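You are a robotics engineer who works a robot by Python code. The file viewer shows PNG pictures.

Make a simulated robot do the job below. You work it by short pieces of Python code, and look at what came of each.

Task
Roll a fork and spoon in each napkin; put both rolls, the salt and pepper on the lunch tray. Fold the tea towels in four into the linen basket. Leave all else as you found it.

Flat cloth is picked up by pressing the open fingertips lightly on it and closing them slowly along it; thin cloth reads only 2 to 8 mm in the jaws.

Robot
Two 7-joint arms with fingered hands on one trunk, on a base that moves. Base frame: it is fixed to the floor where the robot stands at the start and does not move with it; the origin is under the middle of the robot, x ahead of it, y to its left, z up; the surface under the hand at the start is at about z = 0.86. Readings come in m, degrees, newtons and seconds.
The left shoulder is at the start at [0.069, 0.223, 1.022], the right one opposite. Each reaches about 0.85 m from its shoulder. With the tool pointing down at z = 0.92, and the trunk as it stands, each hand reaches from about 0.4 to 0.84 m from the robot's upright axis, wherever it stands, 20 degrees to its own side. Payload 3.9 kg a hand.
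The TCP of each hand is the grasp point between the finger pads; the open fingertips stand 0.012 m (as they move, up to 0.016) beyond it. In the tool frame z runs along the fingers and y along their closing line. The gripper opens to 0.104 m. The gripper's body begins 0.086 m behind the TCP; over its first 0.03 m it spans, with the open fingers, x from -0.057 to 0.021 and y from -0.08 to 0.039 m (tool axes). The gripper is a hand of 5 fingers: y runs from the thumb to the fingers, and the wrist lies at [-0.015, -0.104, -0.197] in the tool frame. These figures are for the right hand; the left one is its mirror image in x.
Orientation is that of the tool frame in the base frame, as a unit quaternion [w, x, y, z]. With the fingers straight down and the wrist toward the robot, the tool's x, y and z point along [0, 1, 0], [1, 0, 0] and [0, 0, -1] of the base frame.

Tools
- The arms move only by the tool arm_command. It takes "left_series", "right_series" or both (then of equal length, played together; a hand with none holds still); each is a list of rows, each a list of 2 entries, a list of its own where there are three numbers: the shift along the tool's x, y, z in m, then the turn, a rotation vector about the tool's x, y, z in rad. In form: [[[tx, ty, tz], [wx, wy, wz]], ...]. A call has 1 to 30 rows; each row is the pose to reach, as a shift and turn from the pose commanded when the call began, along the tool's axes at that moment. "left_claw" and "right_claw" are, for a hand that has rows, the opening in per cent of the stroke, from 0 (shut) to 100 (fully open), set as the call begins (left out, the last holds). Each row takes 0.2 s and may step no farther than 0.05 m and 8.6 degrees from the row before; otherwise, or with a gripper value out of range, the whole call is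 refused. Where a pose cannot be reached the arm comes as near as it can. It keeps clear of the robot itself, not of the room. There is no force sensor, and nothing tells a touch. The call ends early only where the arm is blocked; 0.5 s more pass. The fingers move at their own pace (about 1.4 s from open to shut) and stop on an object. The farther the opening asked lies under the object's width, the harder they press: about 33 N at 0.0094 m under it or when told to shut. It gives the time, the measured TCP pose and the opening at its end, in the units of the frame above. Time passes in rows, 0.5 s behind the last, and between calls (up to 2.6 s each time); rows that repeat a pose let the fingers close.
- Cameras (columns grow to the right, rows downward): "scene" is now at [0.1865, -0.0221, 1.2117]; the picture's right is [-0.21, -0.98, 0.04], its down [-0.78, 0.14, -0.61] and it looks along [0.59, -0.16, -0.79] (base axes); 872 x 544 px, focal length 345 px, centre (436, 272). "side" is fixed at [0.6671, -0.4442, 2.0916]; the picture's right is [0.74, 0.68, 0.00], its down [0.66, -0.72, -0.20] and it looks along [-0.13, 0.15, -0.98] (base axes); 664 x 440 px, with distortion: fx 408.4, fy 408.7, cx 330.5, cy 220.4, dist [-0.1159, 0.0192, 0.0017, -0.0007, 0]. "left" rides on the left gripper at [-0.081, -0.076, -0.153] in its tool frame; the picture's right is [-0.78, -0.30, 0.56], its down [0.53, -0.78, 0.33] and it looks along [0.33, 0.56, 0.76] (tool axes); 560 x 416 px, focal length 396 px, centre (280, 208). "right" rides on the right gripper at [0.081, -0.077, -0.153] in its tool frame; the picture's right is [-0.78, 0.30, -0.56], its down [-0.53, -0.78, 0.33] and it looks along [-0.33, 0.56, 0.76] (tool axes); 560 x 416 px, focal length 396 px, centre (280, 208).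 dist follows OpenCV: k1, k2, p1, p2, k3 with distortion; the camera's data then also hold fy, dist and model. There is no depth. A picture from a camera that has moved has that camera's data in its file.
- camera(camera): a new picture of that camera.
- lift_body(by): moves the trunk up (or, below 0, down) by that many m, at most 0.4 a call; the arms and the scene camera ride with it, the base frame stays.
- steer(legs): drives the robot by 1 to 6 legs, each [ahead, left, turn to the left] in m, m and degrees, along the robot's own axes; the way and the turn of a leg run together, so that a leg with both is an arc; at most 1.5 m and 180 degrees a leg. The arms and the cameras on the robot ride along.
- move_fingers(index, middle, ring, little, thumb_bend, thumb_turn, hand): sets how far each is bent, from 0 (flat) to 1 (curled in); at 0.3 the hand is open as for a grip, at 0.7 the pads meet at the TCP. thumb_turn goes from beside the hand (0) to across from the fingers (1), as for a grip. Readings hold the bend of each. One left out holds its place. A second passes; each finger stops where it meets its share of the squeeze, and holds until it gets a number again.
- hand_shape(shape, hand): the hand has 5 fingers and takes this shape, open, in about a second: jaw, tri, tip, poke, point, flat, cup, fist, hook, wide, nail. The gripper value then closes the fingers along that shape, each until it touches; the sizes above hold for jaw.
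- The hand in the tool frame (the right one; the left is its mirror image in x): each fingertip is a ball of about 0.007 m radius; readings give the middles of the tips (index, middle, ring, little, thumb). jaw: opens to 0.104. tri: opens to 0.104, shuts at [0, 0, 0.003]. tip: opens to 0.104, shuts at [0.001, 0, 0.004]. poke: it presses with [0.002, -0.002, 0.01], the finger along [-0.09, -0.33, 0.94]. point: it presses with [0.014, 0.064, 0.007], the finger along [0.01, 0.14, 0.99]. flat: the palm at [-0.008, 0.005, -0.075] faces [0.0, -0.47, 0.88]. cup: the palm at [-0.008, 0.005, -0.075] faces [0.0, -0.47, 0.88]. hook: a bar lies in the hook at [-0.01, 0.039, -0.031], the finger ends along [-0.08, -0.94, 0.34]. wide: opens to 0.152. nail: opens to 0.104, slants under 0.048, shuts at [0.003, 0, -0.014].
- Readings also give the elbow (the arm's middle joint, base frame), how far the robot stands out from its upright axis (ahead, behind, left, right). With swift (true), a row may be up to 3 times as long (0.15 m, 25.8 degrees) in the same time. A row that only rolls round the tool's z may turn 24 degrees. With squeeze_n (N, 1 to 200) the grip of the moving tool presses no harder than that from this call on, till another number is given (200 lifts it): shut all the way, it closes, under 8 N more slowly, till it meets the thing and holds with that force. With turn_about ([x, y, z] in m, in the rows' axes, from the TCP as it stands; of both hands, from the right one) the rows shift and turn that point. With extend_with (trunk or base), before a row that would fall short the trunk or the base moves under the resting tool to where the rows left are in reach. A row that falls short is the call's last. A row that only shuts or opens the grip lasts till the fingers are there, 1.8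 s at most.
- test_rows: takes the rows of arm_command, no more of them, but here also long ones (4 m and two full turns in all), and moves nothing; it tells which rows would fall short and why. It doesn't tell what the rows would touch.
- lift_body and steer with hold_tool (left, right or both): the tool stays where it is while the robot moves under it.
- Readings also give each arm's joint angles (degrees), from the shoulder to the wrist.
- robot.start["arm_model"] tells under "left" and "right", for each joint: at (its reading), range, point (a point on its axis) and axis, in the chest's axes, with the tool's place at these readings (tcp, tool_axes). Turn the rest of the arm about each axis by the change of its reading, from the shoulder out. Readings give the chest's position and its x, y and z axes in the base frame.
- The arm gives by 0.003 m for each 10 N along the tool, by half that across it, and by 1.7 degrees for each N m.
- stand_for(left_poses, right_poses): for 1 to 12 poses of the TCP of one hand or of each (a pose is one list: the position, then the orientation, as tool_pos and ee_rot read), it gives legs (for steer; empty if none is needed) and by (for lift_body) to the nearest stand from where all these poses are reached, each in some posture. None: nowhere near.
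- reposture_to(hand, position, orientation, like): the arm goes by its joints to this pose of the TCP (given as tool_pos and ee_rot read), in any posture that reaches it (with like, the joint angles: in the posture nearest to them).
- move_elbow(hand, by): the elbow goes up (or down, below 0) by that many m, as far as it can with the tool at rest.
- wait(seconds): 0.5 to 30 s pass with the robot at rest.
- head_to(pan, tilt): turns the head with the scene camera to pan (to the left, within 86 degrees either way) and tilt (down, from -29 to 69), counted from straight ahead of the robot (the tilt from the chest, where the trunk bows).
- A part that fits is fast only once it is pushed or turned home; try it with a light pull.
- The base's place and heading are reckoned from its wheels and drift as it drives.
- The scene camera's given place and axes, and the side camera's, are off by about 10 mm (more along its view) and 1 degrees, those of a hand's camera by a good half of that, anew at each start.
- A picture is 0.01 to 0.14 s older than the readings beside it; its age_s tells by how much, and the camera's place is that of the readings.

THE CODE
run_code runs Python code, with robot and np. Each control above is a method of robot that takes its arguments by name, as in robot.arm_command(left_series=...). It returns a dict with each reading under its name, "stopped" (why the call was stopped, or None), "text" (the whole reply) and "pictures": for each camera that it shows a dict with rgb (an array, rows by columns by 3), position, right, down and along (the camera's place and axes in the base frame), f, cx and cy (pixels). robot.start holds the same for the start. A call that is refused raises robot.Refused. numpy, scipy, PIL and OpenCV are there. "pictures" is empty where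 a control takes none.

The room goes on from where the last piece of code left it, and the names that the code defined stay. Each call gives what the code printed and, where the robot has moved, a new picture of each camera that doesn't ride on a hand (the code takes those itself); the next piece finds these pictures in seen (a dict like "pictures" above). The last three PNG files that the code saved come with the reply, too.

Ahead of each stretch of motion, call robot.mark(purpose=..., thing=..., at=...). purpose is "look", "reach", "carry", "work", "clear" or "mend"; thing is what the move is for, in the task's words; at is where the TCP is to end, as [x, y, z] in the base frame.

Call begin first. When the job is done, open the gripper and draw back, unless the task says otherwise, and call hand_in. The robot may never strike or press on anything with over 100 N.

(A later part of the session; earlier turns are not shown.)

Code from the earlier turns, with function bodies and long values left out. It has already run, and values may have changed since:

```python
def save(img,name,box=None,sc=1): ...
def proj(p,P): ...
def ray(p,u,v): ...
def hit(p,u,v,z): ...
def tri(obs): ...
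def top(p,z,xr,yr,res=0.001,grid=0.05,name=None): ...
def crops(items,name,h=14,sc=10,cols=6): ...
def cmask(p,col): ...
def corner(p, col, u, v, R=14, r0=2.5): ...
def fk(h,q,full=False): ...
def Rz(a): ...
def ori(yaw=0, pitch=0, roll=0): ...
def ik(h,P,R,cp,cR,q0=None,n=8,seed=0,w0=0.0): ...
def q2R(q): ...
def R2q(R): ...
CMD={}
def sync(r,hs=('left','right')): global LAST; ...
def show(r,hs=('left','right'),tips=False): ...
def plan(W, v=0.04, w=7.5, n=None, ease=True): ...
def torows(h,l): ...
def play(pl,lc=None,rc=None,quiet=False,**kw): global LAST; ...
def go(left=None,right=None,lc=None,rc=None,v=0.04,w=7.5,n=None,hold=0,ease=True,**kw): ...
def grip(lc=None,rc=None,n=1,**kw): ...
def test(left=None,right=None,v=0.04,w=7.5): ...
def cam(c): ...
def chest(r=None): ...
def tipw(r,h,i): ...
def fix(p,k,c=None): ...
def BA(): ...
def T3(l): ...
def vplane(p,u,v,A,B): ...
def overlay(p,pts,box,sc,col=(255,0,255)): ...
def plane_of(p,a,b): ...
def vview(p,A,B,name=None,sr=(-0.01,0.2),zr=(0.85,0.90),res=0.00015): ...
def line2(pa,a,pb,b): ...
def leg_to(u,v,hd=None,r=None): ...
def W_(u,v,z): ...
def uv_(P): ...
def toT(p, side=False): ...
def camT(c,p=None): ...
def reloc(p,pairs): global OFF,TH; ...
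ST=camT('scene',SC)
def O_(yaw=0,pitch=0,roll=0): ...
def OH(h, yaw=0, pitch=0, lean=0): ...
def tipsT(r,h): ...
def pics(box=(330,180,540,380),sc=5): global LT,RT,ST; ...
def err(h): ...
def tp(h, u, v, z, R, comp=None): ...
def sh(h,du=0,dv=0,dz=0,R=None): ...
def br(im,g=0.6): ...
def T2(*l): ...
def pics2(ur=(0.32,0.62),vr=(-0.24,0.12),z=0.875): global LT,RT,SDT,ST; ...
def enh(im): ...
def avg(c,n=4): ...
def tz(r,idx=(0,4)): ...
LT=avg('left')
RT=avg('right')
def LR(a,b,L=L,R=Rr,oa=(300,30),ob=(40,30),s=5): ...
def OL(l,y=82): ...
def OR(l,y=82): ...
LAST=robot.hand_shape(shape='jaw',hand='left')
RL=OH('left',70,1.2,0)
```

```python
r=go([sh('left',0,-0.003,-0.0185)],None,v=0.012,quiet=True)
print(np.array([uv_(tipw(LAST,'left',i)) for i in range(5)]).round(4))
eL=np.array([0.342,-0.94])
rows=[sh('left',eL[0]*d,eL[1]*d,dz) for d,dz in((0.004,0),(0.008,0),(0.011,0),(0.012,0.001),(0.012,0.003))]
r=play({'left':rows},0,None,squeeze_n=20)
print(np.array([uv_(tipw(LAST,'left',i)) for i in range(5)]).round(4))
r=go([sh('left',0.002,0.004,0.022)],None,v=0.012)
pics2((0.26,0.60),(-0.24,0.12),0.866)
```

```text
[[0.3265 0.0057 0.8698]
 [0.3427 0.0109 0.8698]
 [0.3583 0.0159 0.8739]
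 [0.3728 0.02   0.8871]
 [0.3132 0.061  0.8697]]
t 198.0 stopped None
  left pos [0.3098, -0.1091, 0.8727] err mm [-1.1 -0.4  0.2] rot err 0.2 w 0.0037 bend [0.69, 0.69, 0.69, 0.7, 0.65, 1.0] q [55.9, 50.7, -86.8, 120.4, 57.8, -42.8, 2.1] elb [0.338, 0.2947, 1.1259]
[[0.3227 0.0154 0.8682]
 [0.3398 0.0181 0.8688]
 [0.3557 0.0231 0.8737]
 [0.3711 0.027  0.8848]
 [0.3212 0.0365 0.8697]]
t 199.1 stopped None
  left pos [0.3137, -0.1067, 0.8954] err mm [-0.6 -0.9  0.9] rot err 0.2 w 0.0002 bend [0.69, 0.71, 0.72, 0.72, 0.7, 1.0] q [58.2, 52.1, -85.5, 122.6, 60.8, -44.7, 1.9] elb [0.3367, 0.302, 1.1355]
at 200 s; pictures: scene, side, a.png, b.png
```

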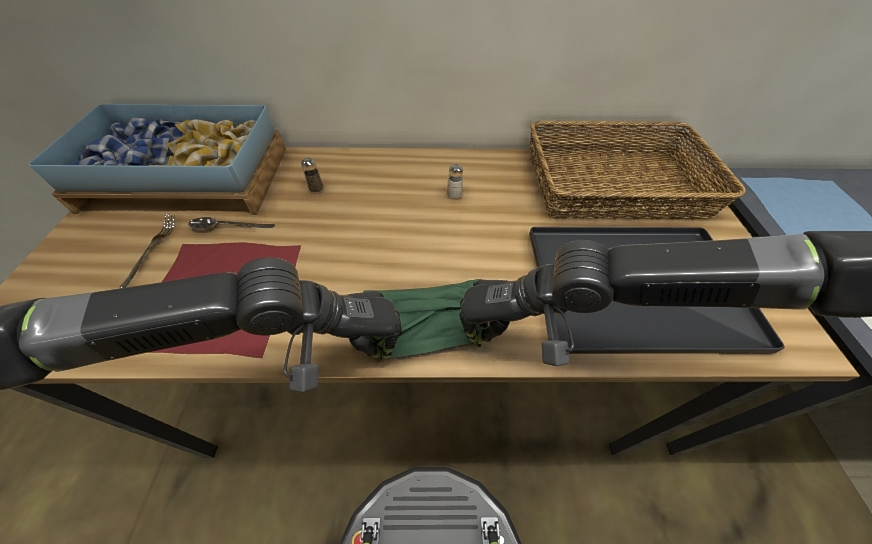

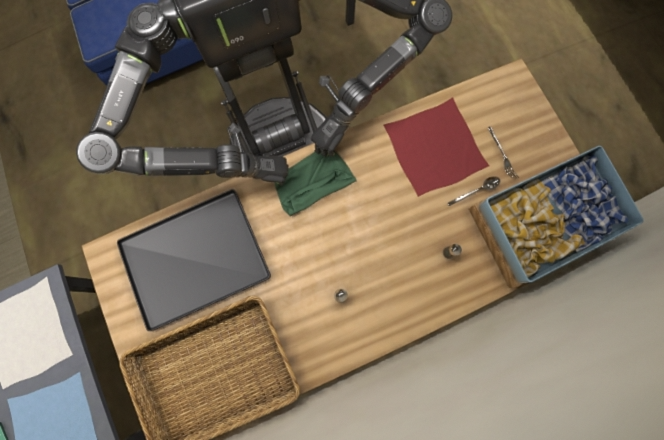

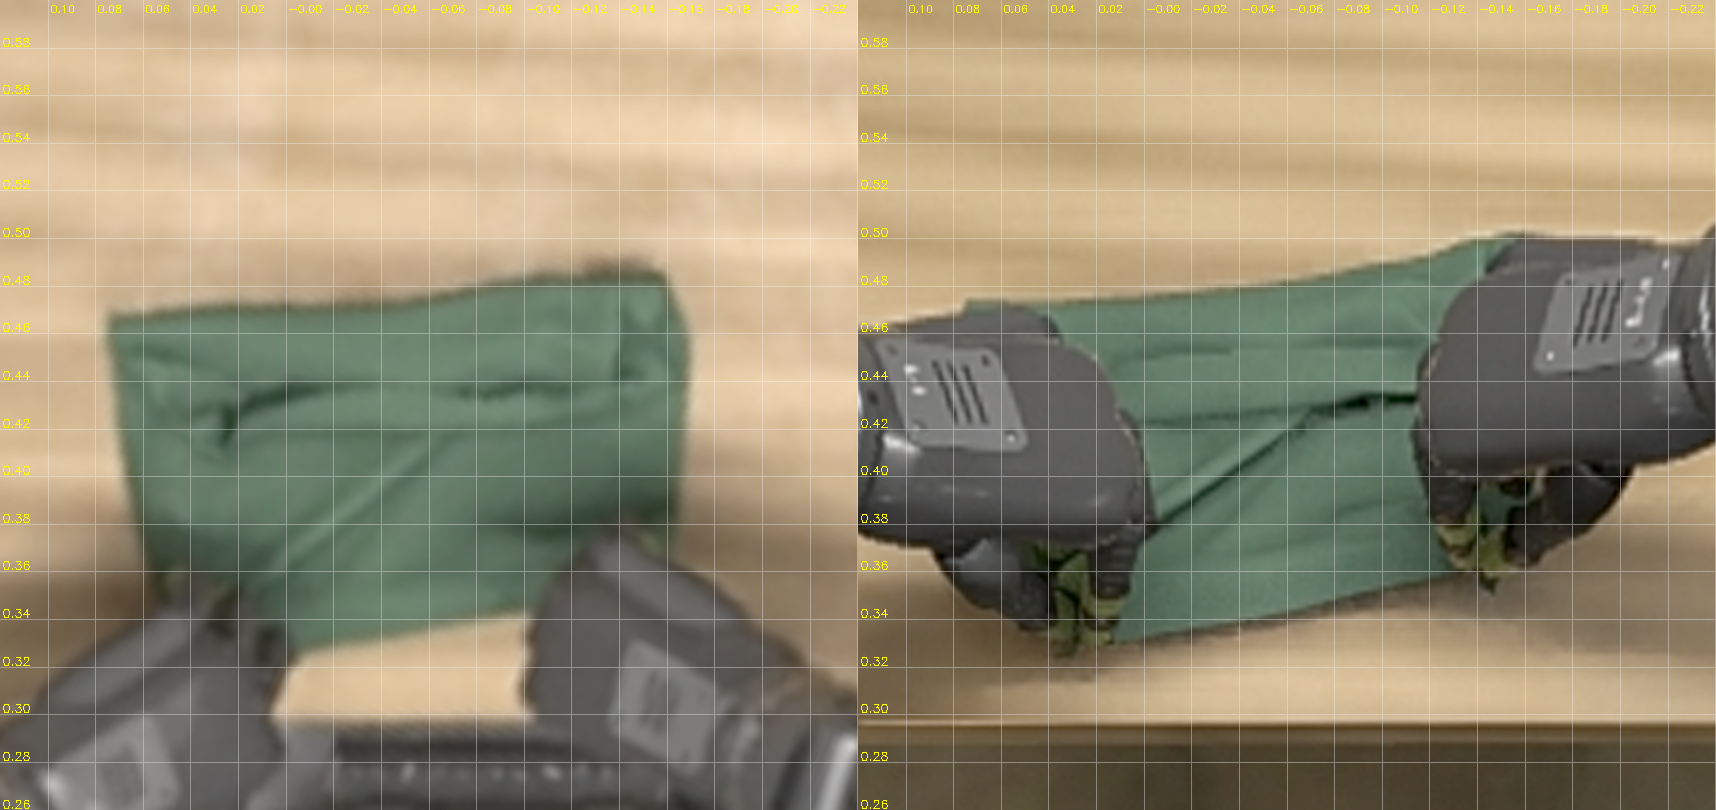

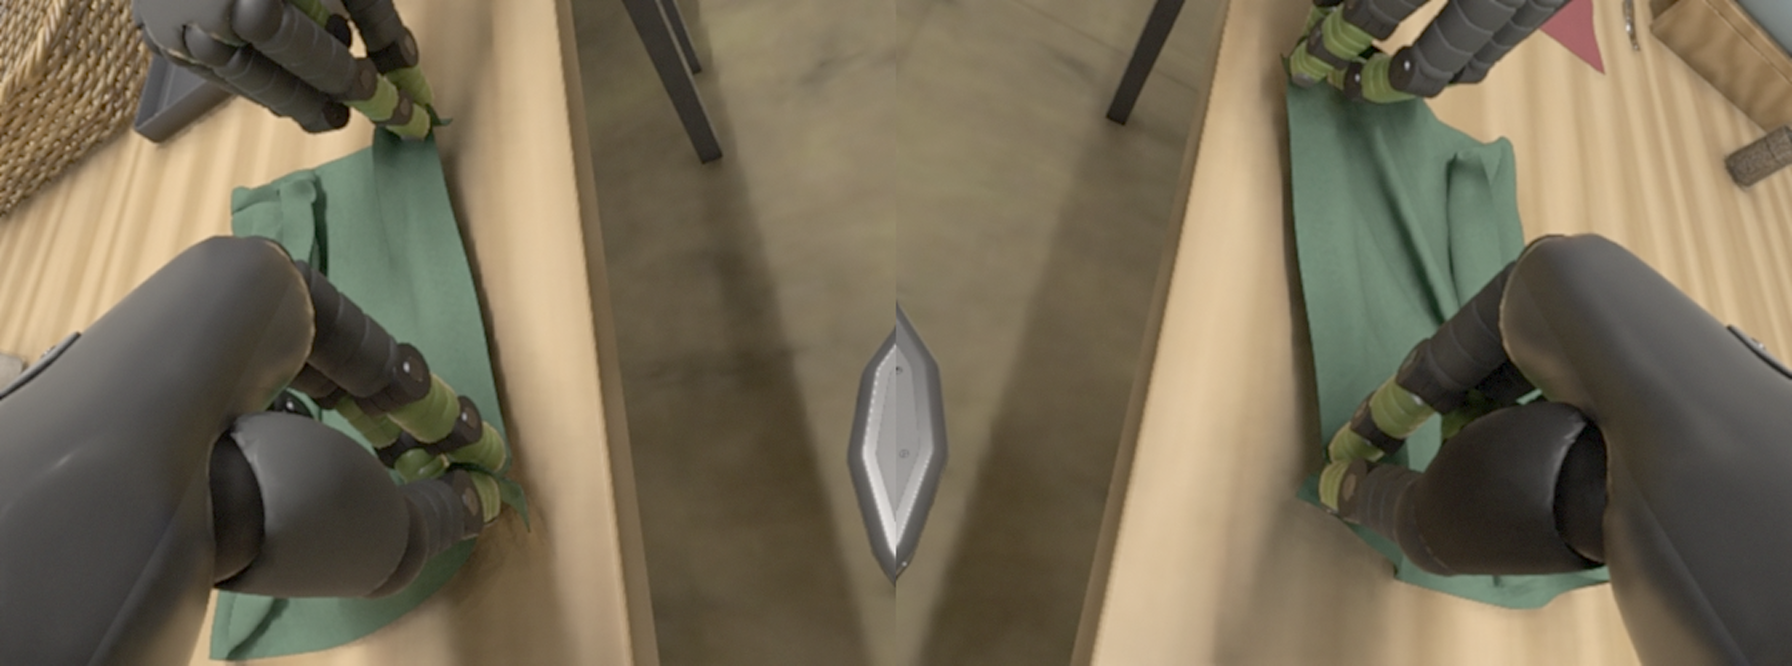

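```python
robot.mark(purpose='work',thing='green napkin',at=W_(0.42,0.030,0.955).tolist())
print(uv_(CMD['left'][0]),uv_(CMD['right'][0]))
Lw=[(W_(0.352,0.028,0.927),OH('left',72,1.2,-4)),(W_(0.385,0.029,0.950),OH('left',75,1.2,-10)),(W_(0.424,0.029,0.957),OH('left',78,1.2,-16))]
Rw=[(W_(0.376,-0.136,0.924),OH('right',74,1.2,-3)),(W_(0.405,-0.135,0.944),OH('right',74,1.2,-9)),(W_(0.440,-0.135,0.950),OH('right',76,1.2,-16))]
test(Lw,Rw)
r=go(Lw,Rw,v=0.014)
pics2((0.30,0.60),(-0.24,0.12),0.872)
```

```text
[0.329604 0.02672  0.8945  ] [ 0.35421669 -0.13690251  0.8928    ]
every row is in reach
left fingertips at the last pose, as now bent (base frame): [[0.392, -0.144, 0.955], [0.41, -0.145, 0.951], [0.428, -0.147, 0.949], [0.445, -0.151, 0.957], [0.401, -0.133, 0.954]]
right fingertips at the last pose, as now bent (base frame): [[0.355, -0.292, 0.945], [0.371, -0.315, 1.003], [0.383, -0.328, 1.006], [0.393, -0.337, 1.006], [0.349, -0.302, 0.946]]
t 202.4 stopped None
  left pos [0.4018, -0.1416, 0.9578] err mm [-0.2 -0.7  0.8] rot err 0.5 w 0.0002 bend [0.69, 0.71, 0.72, 0.72, 0.7, 1.0] q [68.4, 40.7, -78.1, 90.9, 107.2, -62.0, -33.3] elb [0.3733, 0.2374, 1.1634]
  right pos [0.3518, -0.2982, 0.95] err mm [-0.3 -0.3  0. ] rot err 0.2 w 0.0 bend [0.67, 1.0, 1.0, 1.0, 0.7, 1.0] q [81.6, 38.2, -98.6, 86.9, 120.9, -50.7, -38.1] elb [0.0709, -0.539, 1.2091]
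at 203 s; pictures: scene, side, a.png, b.png
```

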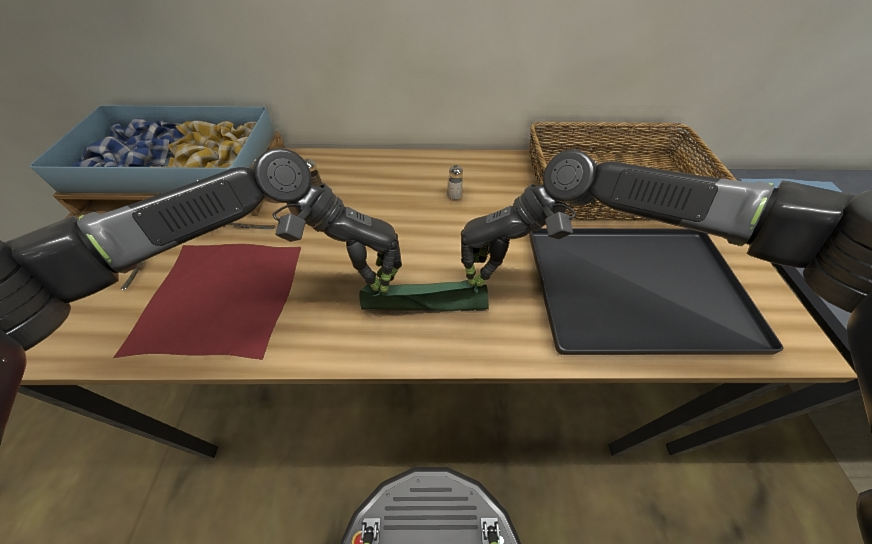

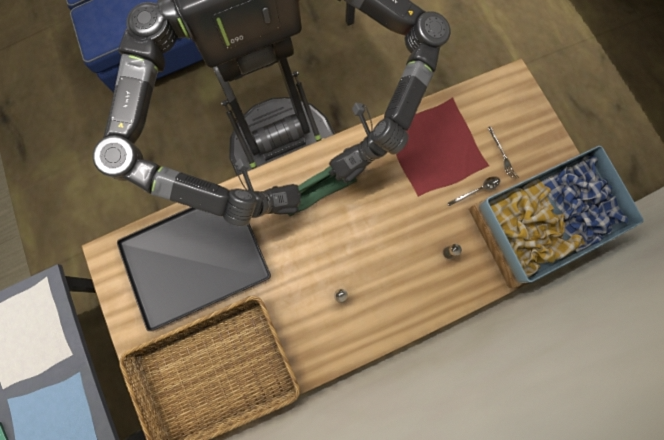

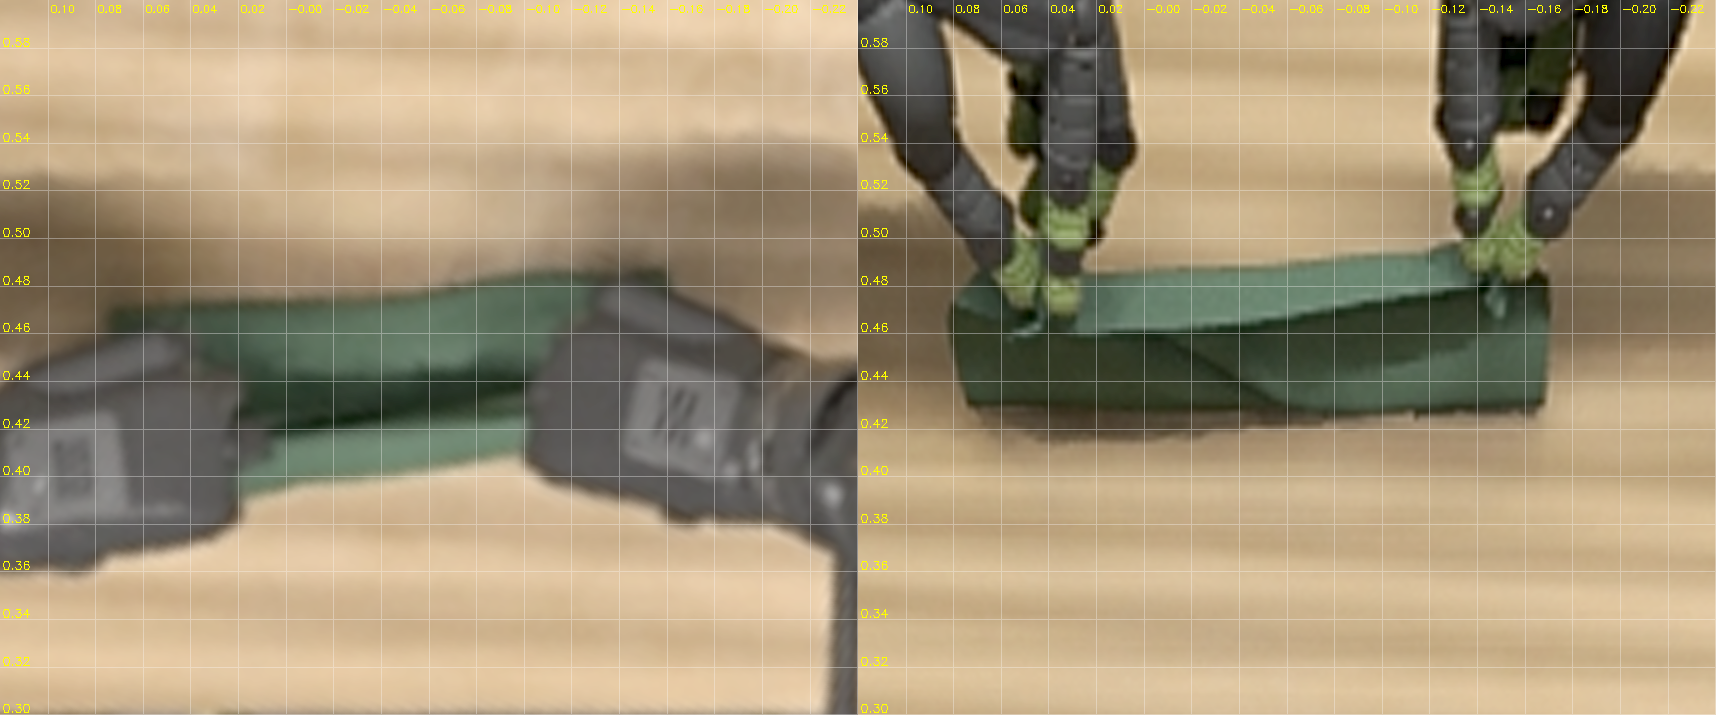

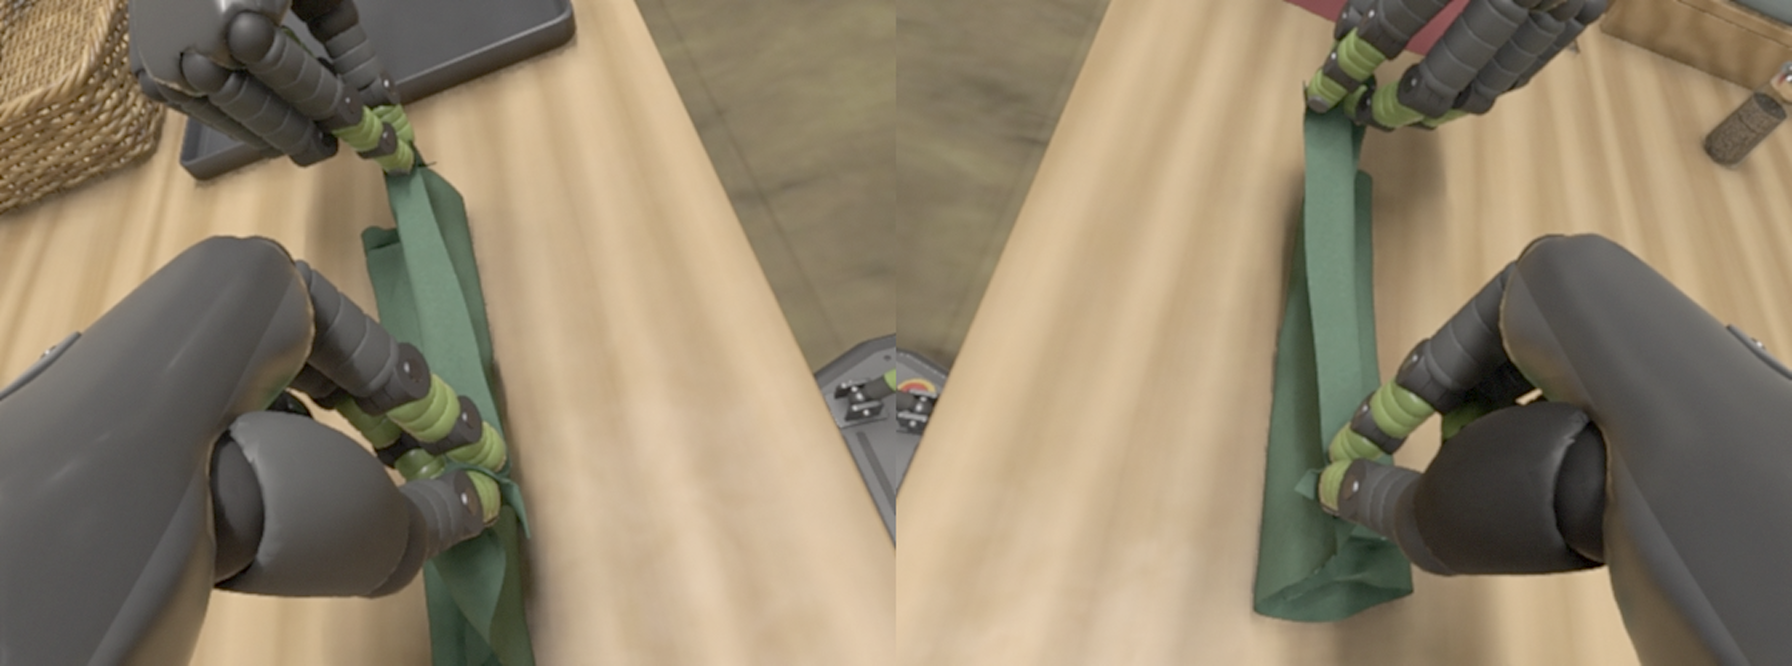

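```python
robot.mark(purpose='work',thing='green napkin',at=W_(0.505,0.030,0.888).tolist())
Lw=[(W_(0.462,0.029,0.949),OH('left',80,1.2,-22)),(W_(0.492,0.029,0.922),OH('left',83,1.2,-29)),(W_(0.505,0.029,0.888),OH('left',85,1.2,-35))]
Rw=[(W_(0.470,-0.135,0.940),OH('right',79,1.2,-23)),(W_(0.494,-0.135,0.915),OH('right',82,1.2,-32)),(W_(0.504,-0.135,0.886),OH('right',85,1.2,-40))]
test(Lw,Rw)
r=go(Lw,Rw,v=0.014)
pics2((0.30,0.60),(-0.24,0.12),0.875)
```

```text
left hand would fall short: row 5 (row 5: the arm is stretched; short by 0.014 m and 2.0 degrees; the last pose is in reach with the trunk moved by -0.15 m; with extend_with the robot looks for a place from which the rows are in reach)
right hand would fall short: row 4, 5 (row 4: the arm is stretched; short by 0.009 m and 2.0 degrees; the last pose is in reach with the trunk moved by -0.2 m; with extend_with the robot looks for a place from which the rows are in reach)
left fingertips at the last pose, as now bent (base frame): [[0.466, -0.174, 0.889], [0.481, -0.177, 0.88], [0.498, -0.181, 0.873], [0.516, -0.188, 0.874], [0.476, -0.165, 0.886]]
right fingertips at the last pose, as now bent (base frame): [[0.411, -0.316, 0.882], [0.45, -0.347, 0.924], [0.464, -0.357, 0.919], [0.474, -0.364, 0.915], [0.408, -0.328, 0.883]]
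t 205.7 stopped None
  left pos [0.4721, -0.1722, 0.9079] err mm [-4.3  0.6 19.9] rot err 3.6 w 0.0002 bend [0.69, 0.71, 0.72, 0.72, 0.7, 1.0] q [69.8, 10.6, -75.4, 26.7, 117.9, -90.4, -63.8] elb [0.3701, 0.0659, 1.1451]
  right pos [0.407, -0.3209, 0.9041] err mm [-3.9  2.2 18.1] rot err 5.9 w 0.0 bend [0.67, 1.0, 1.0, 1.0, 0.7, 1.0] q [72.6, 4.8, -92.8, 14.7, 135.7, -92.0, -67.9] elb [0.1821, -0.3934, 1.153]
at 206 s; pictures: scene, side, a.png, b.png
```

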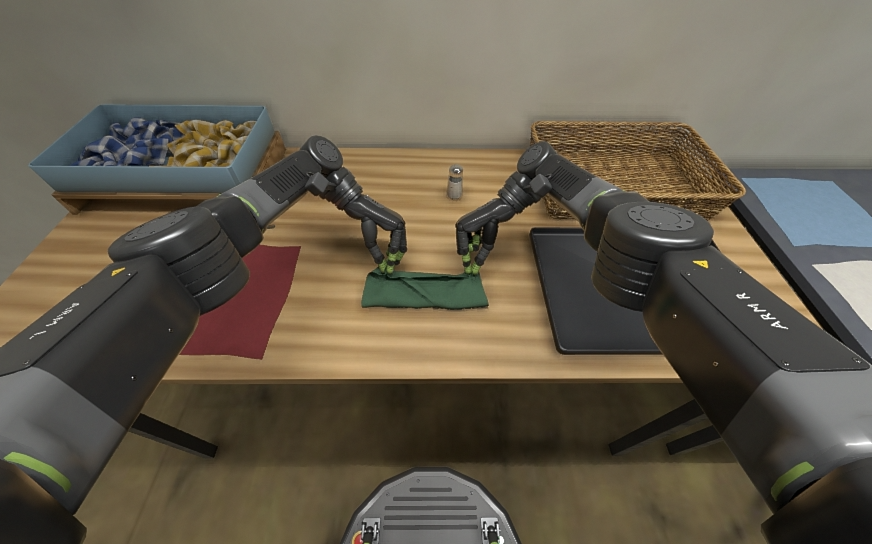

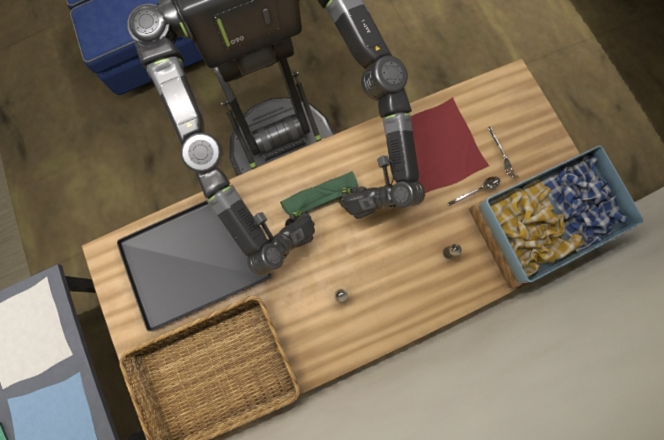

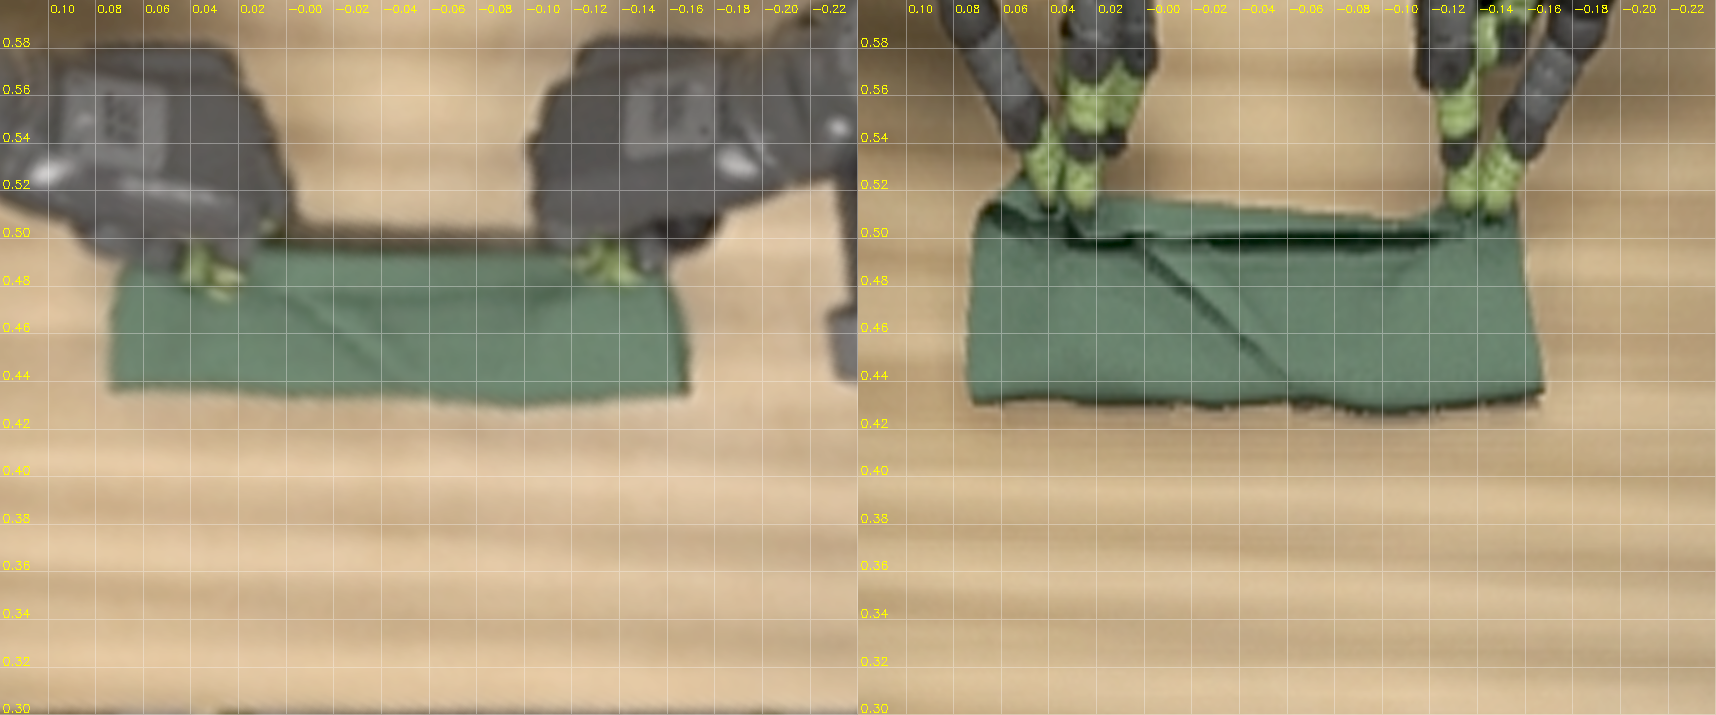

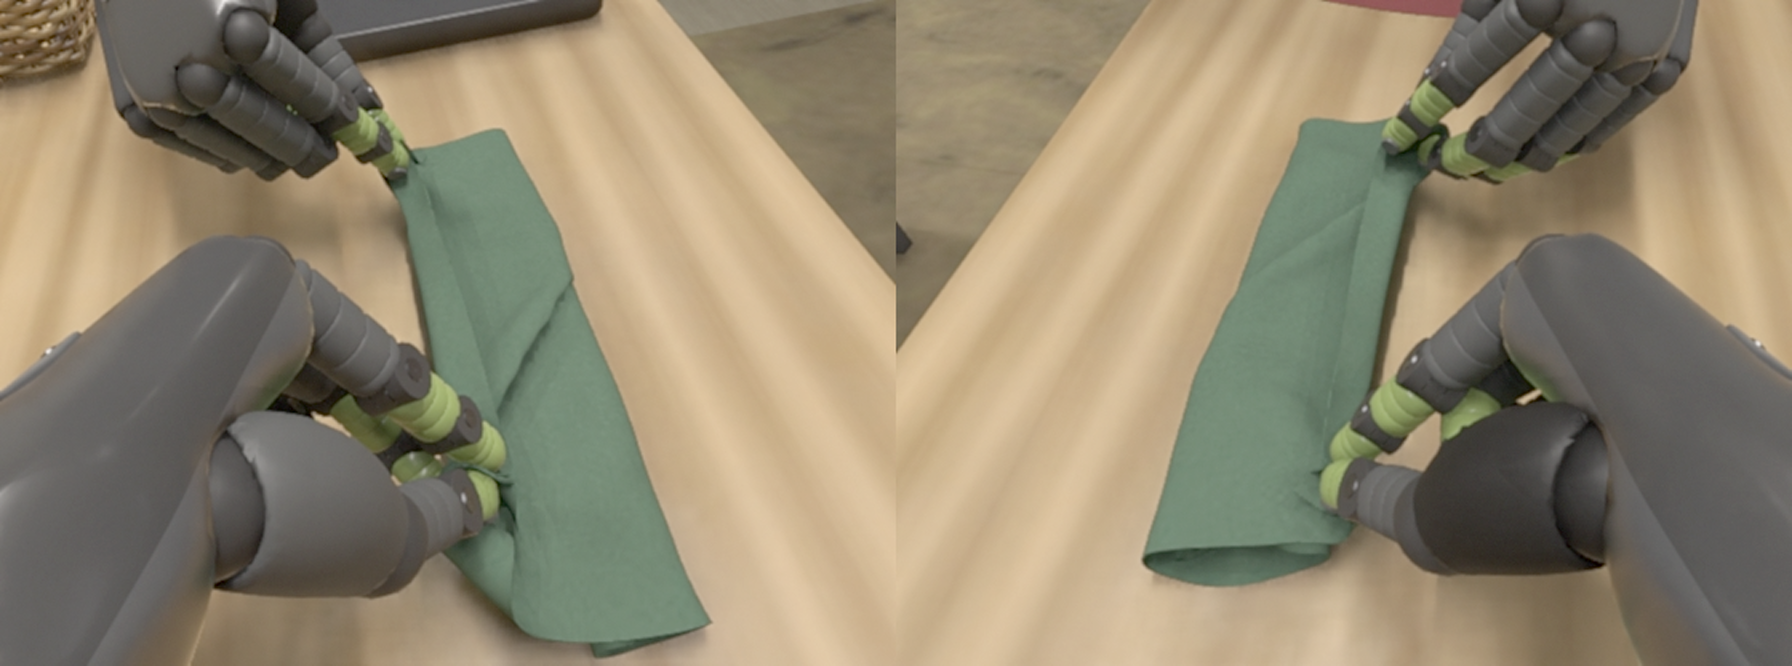

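```python
def ok(left=None,right=None,v=0.04,w=7.5):
    W={h:l for h,l in(('left',left),('right',right)) if l is not None}
    pl=plan(W,v,w)
    N=len(next(iter(pl.values()))); idx=np.unique(np.linspace(0,N-1,min(N,30)).round().astype(int))
    t=robot.test_rows(**{h+'_series':torows(h,[l[i] for i in idx]) for h,l in pl.items()})['text']
    if 'every row is in reach' not in t or 'fall short' in t: print(t); return False
    return True
def mv(left=None,right=None,**kw):
    if not ok(left,right): raise RuntimeError('not in reach')
    return go(left,right,**kw)
sync(LAST)
Lw=[(W_(0.503,0.029,0.893),OH('left',82,1.2,-22)),(W_(0.495,0.029,0.879),OH('left',80,1.2,-16))]
Rw=[(W_(0.504,-0.135,0.890),OH('right',80,1.2,-24)),(W_(0.501,-0.135,0.875),OH('right',78,1.2,-20))]
r=mv(Lw,Rw,v=0.012,w=5)
print(np.array([uv_(tipw(LAST,'left',i)) for i in range(5)]).round(4));print(tipsT(LAST,'right'))
pics2((0.36,0.60),(-0.22,0.12),0.875)
```

```text
t 208.0 stopped None
  left pos [0.4651, -0.1667, 0.8801] err mm [-2.1  2.1  1.1] rot err 0.4 w 0.0002 bend [0.68, 0.71, 0.72, 0.72, 0.7, 1.0] q [65.2, 27.0, -78.6, 60.9, 111.8, -65.8, -54.1] elb [0.3735, 0.1609, 1.1262]
  right pos [0.4074, -0.3228, 0.8763] err mm [-0.8 -0.9  1.3] rot err 0.5 w 0.0 bend [0.67, 1.0, 1.0, 1.0, 0.7, 1.0] q [73.0, 23.3, -96.1, 53.2, 130.9, -62.2, -58.9] elb [0.1272, -0.4847, 1.1603]
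[[0.4829 0.0249 0.8782]
 [0.501  0.0314 0.873 ]
 [0.5185 0.0352 0.873 ]
 [0.5362 0.0371 0.8799]
 [0.4893 0.0365 0.8777]]
[[ 0.50008758 -0.13002767  0.87189379]
 [ 0.49842011 -0.14219477  0.87346573]]
at 208 s; pictures: scene, side, a.png, b.png
```

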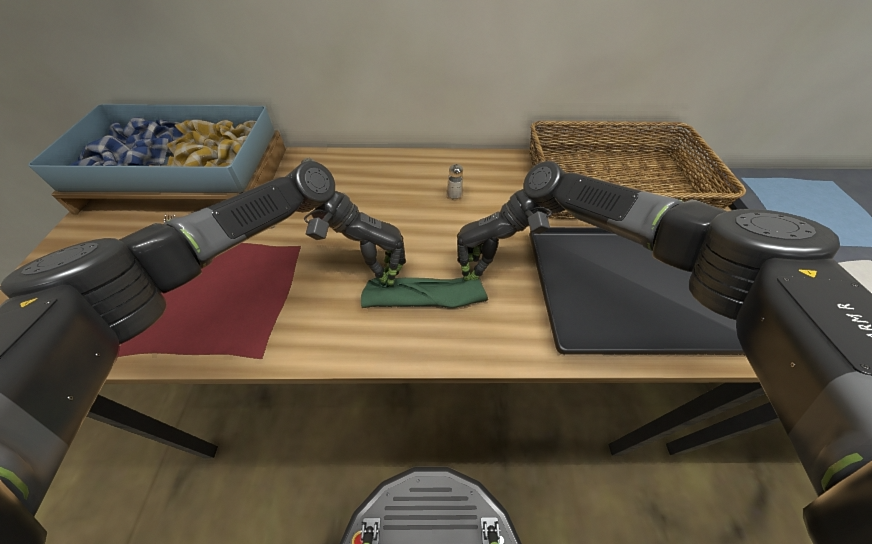

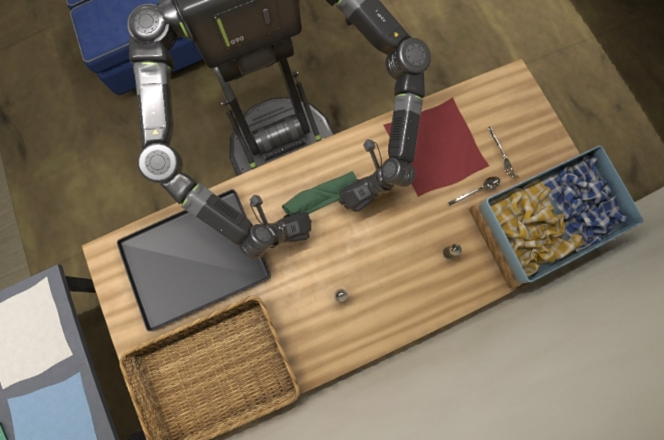

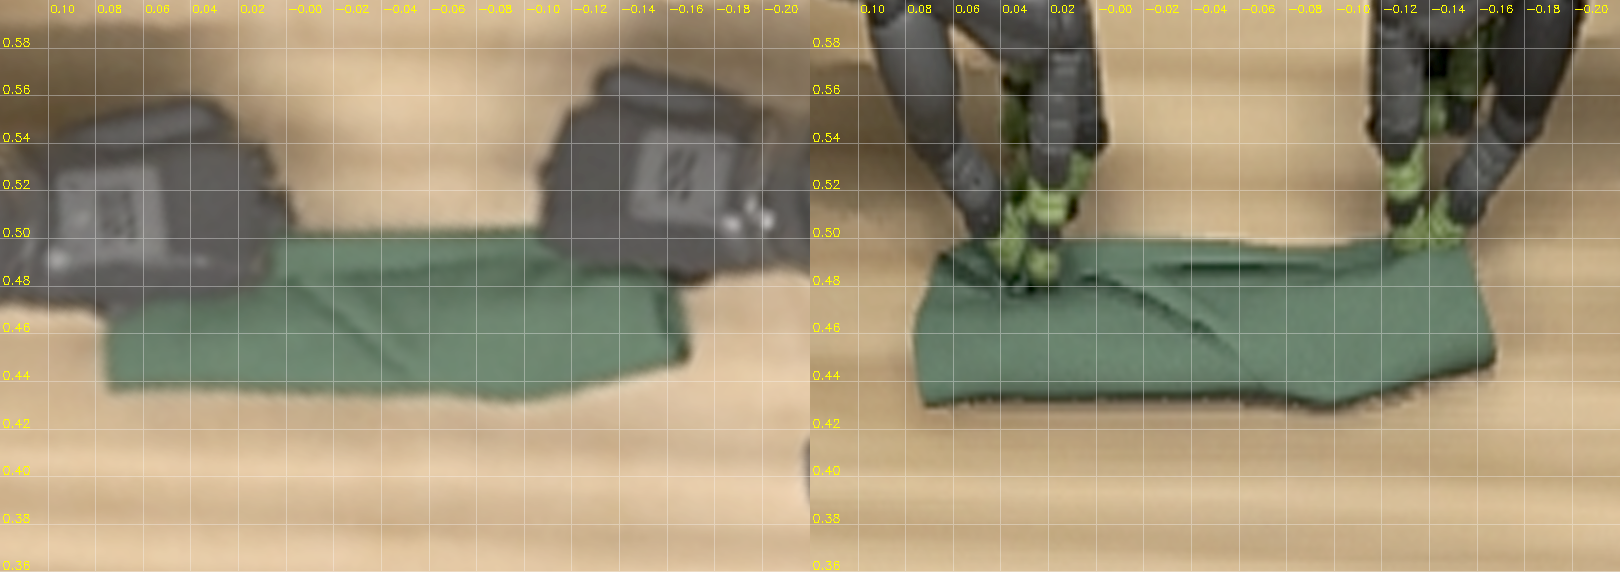

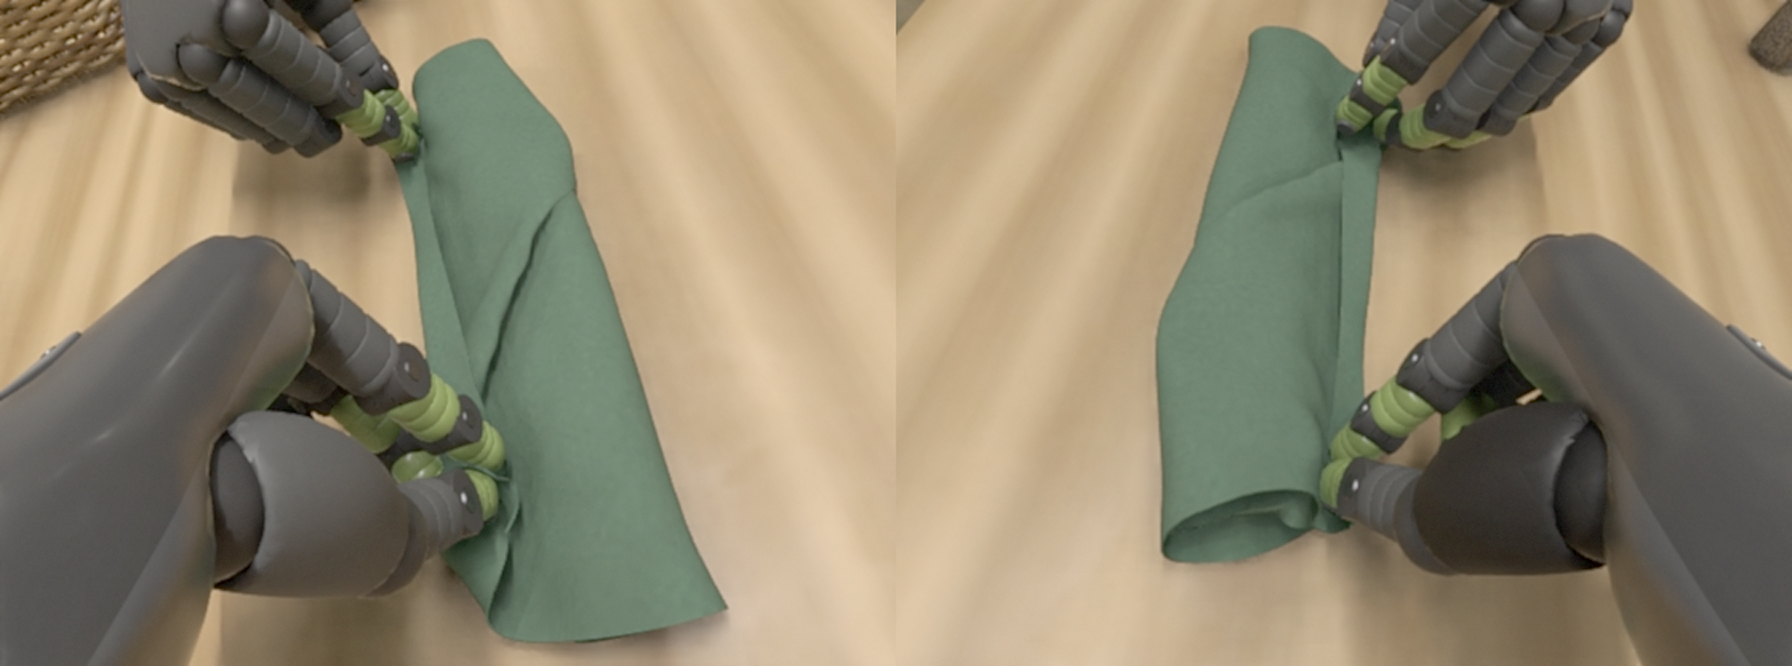

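```python
robot.mark(purpose='clear',thing='green napkin roll',at=W_(0.50,0.03,0.91).tolist())
r=grip(30,30,n=1,quiet=True)
r=mv([sh('left',0.008,0,0.010),sh('left',0.006,0,0.035,OH('left',80,1.2,-8))],[sh('right',0.008,0,0.010),sh('right',0.006,0,0.04,OH('right',78,1.2,-8))],v=0.018)
pics2((0.36,0.60),(-0.22,0.12),0.875)
```

```text
t 211.2 stopped None
  left pos [0.4718, -0.1685, 0.9141] err mm [-0.9  2.7  0.1] rot err 0.4 w 0.0319 bend [0.58, 0.58, 0.58, 0.58, 0.58, 1.0] q [68.0, 31.8, -78.8, 72.4, 106.0, -61.1, -48.2] elb [0.3793, 0.185, 1.1475]
  right pos [0.4131, -0.3251, 0.9171] err mm [-0.6 -0.8  2.1] rot err 0.5 w 0.0299 bend [0.58, 0.93, 0.95, 0.96, 0.58, 1.0] q [79.3, 30.7, -98.3, 71.4, 121.2, -50.6, -50.3] elb [0.104, -0.5138, 1.1932]
at 211 s; pictures: scene, side, a.png, b.png
```

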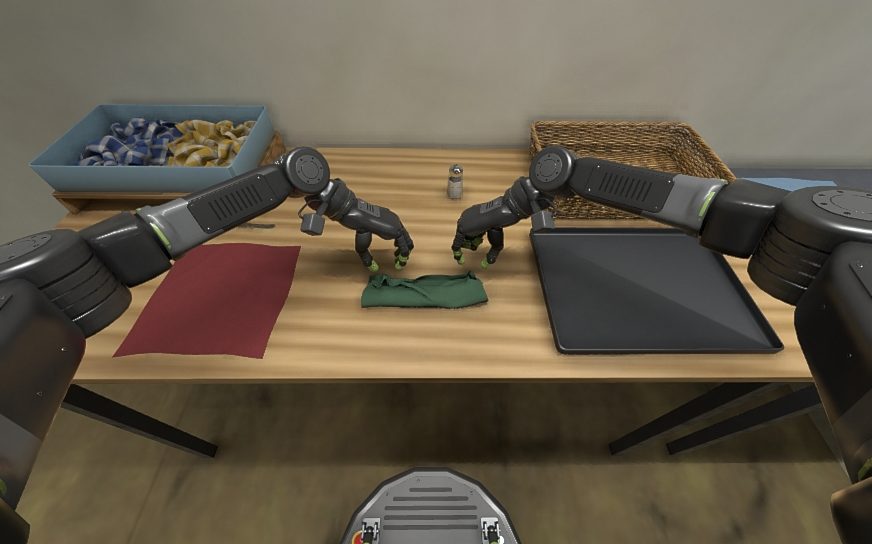

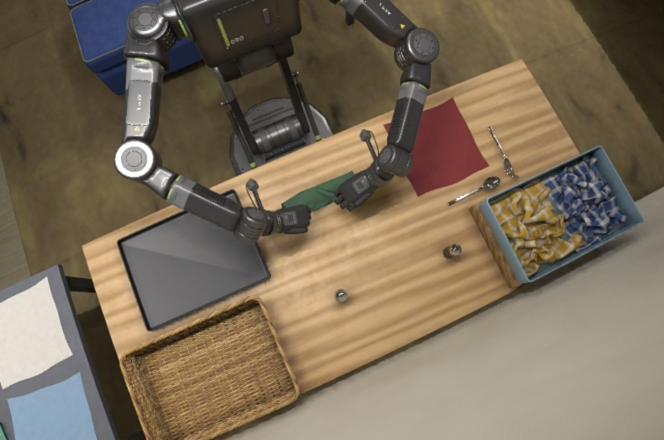

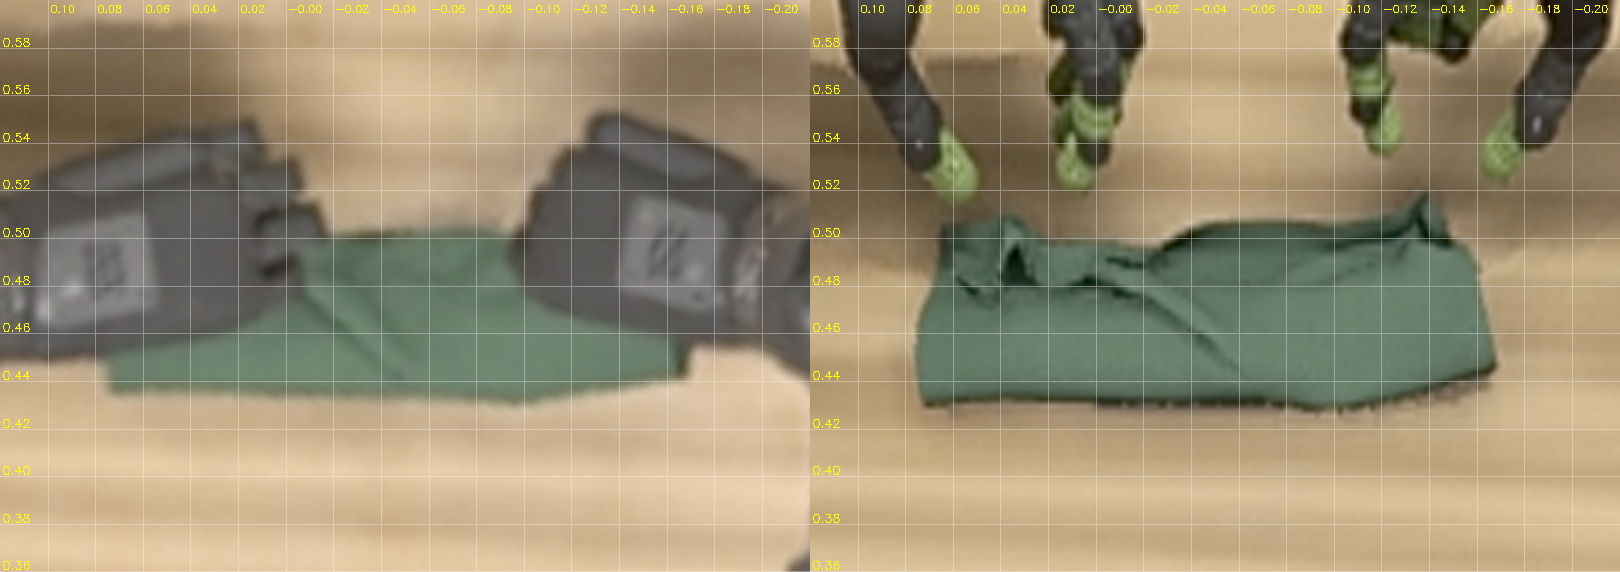

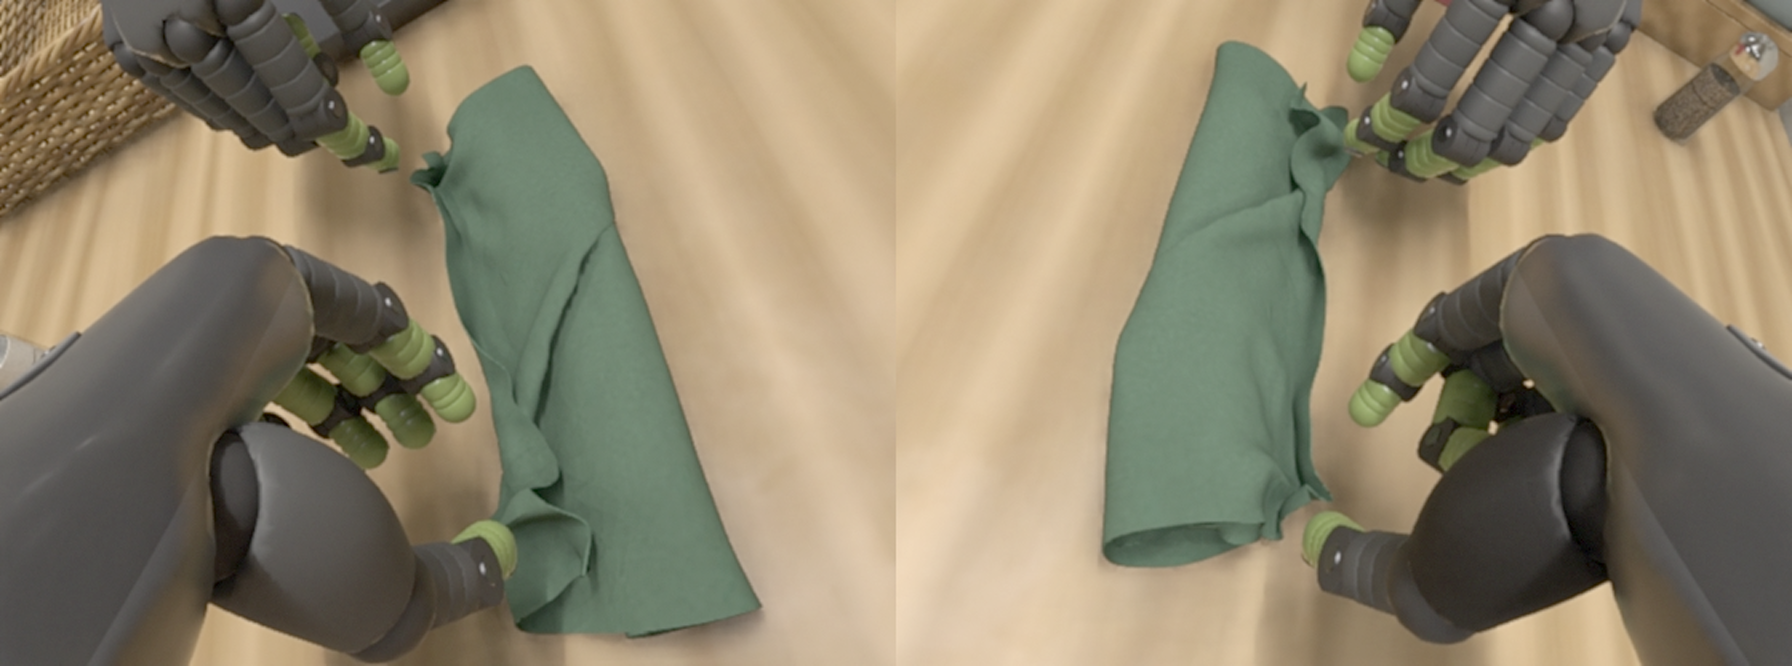

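```python
L=avg('left',4);Rr=avg('right',4);S=avg('scene',4)
save(br(L['rgb'],.6),'a.png',box=(270,200,490,410),sc=5)
save(br(Rr['rgb'],.6),'b.png',box=(170,10,330,170),sc=6)
save(br(S['rgb'],.6),'c.png',box=(355,255,500,320),sc=10)
T2((L,588/1.6,576/1.6),(Rr,(1304-896)/1.6,83/1.6))
T2((L,412/1.6,178/1.6),(Rr,(1330-896)/1.6,499/1.6))
T2((L,761/1.6,606/1.6),(Rr,(1222-896)/1.6,45/1.6))
```

```text
[0.4777 0.0589 0.8813] [[1.0, -0.2], [0.6, 0.2]]
[ 0.5165 -0.1372  0.8768] [[0.4, -0.0], [0.5, 0.1]]
[0.4357 0.0747 0.8685] [[-1.0, 0.2], [-0.5, -0.3]]
at 211 s; pictures: a.png, b.png, c.png
```

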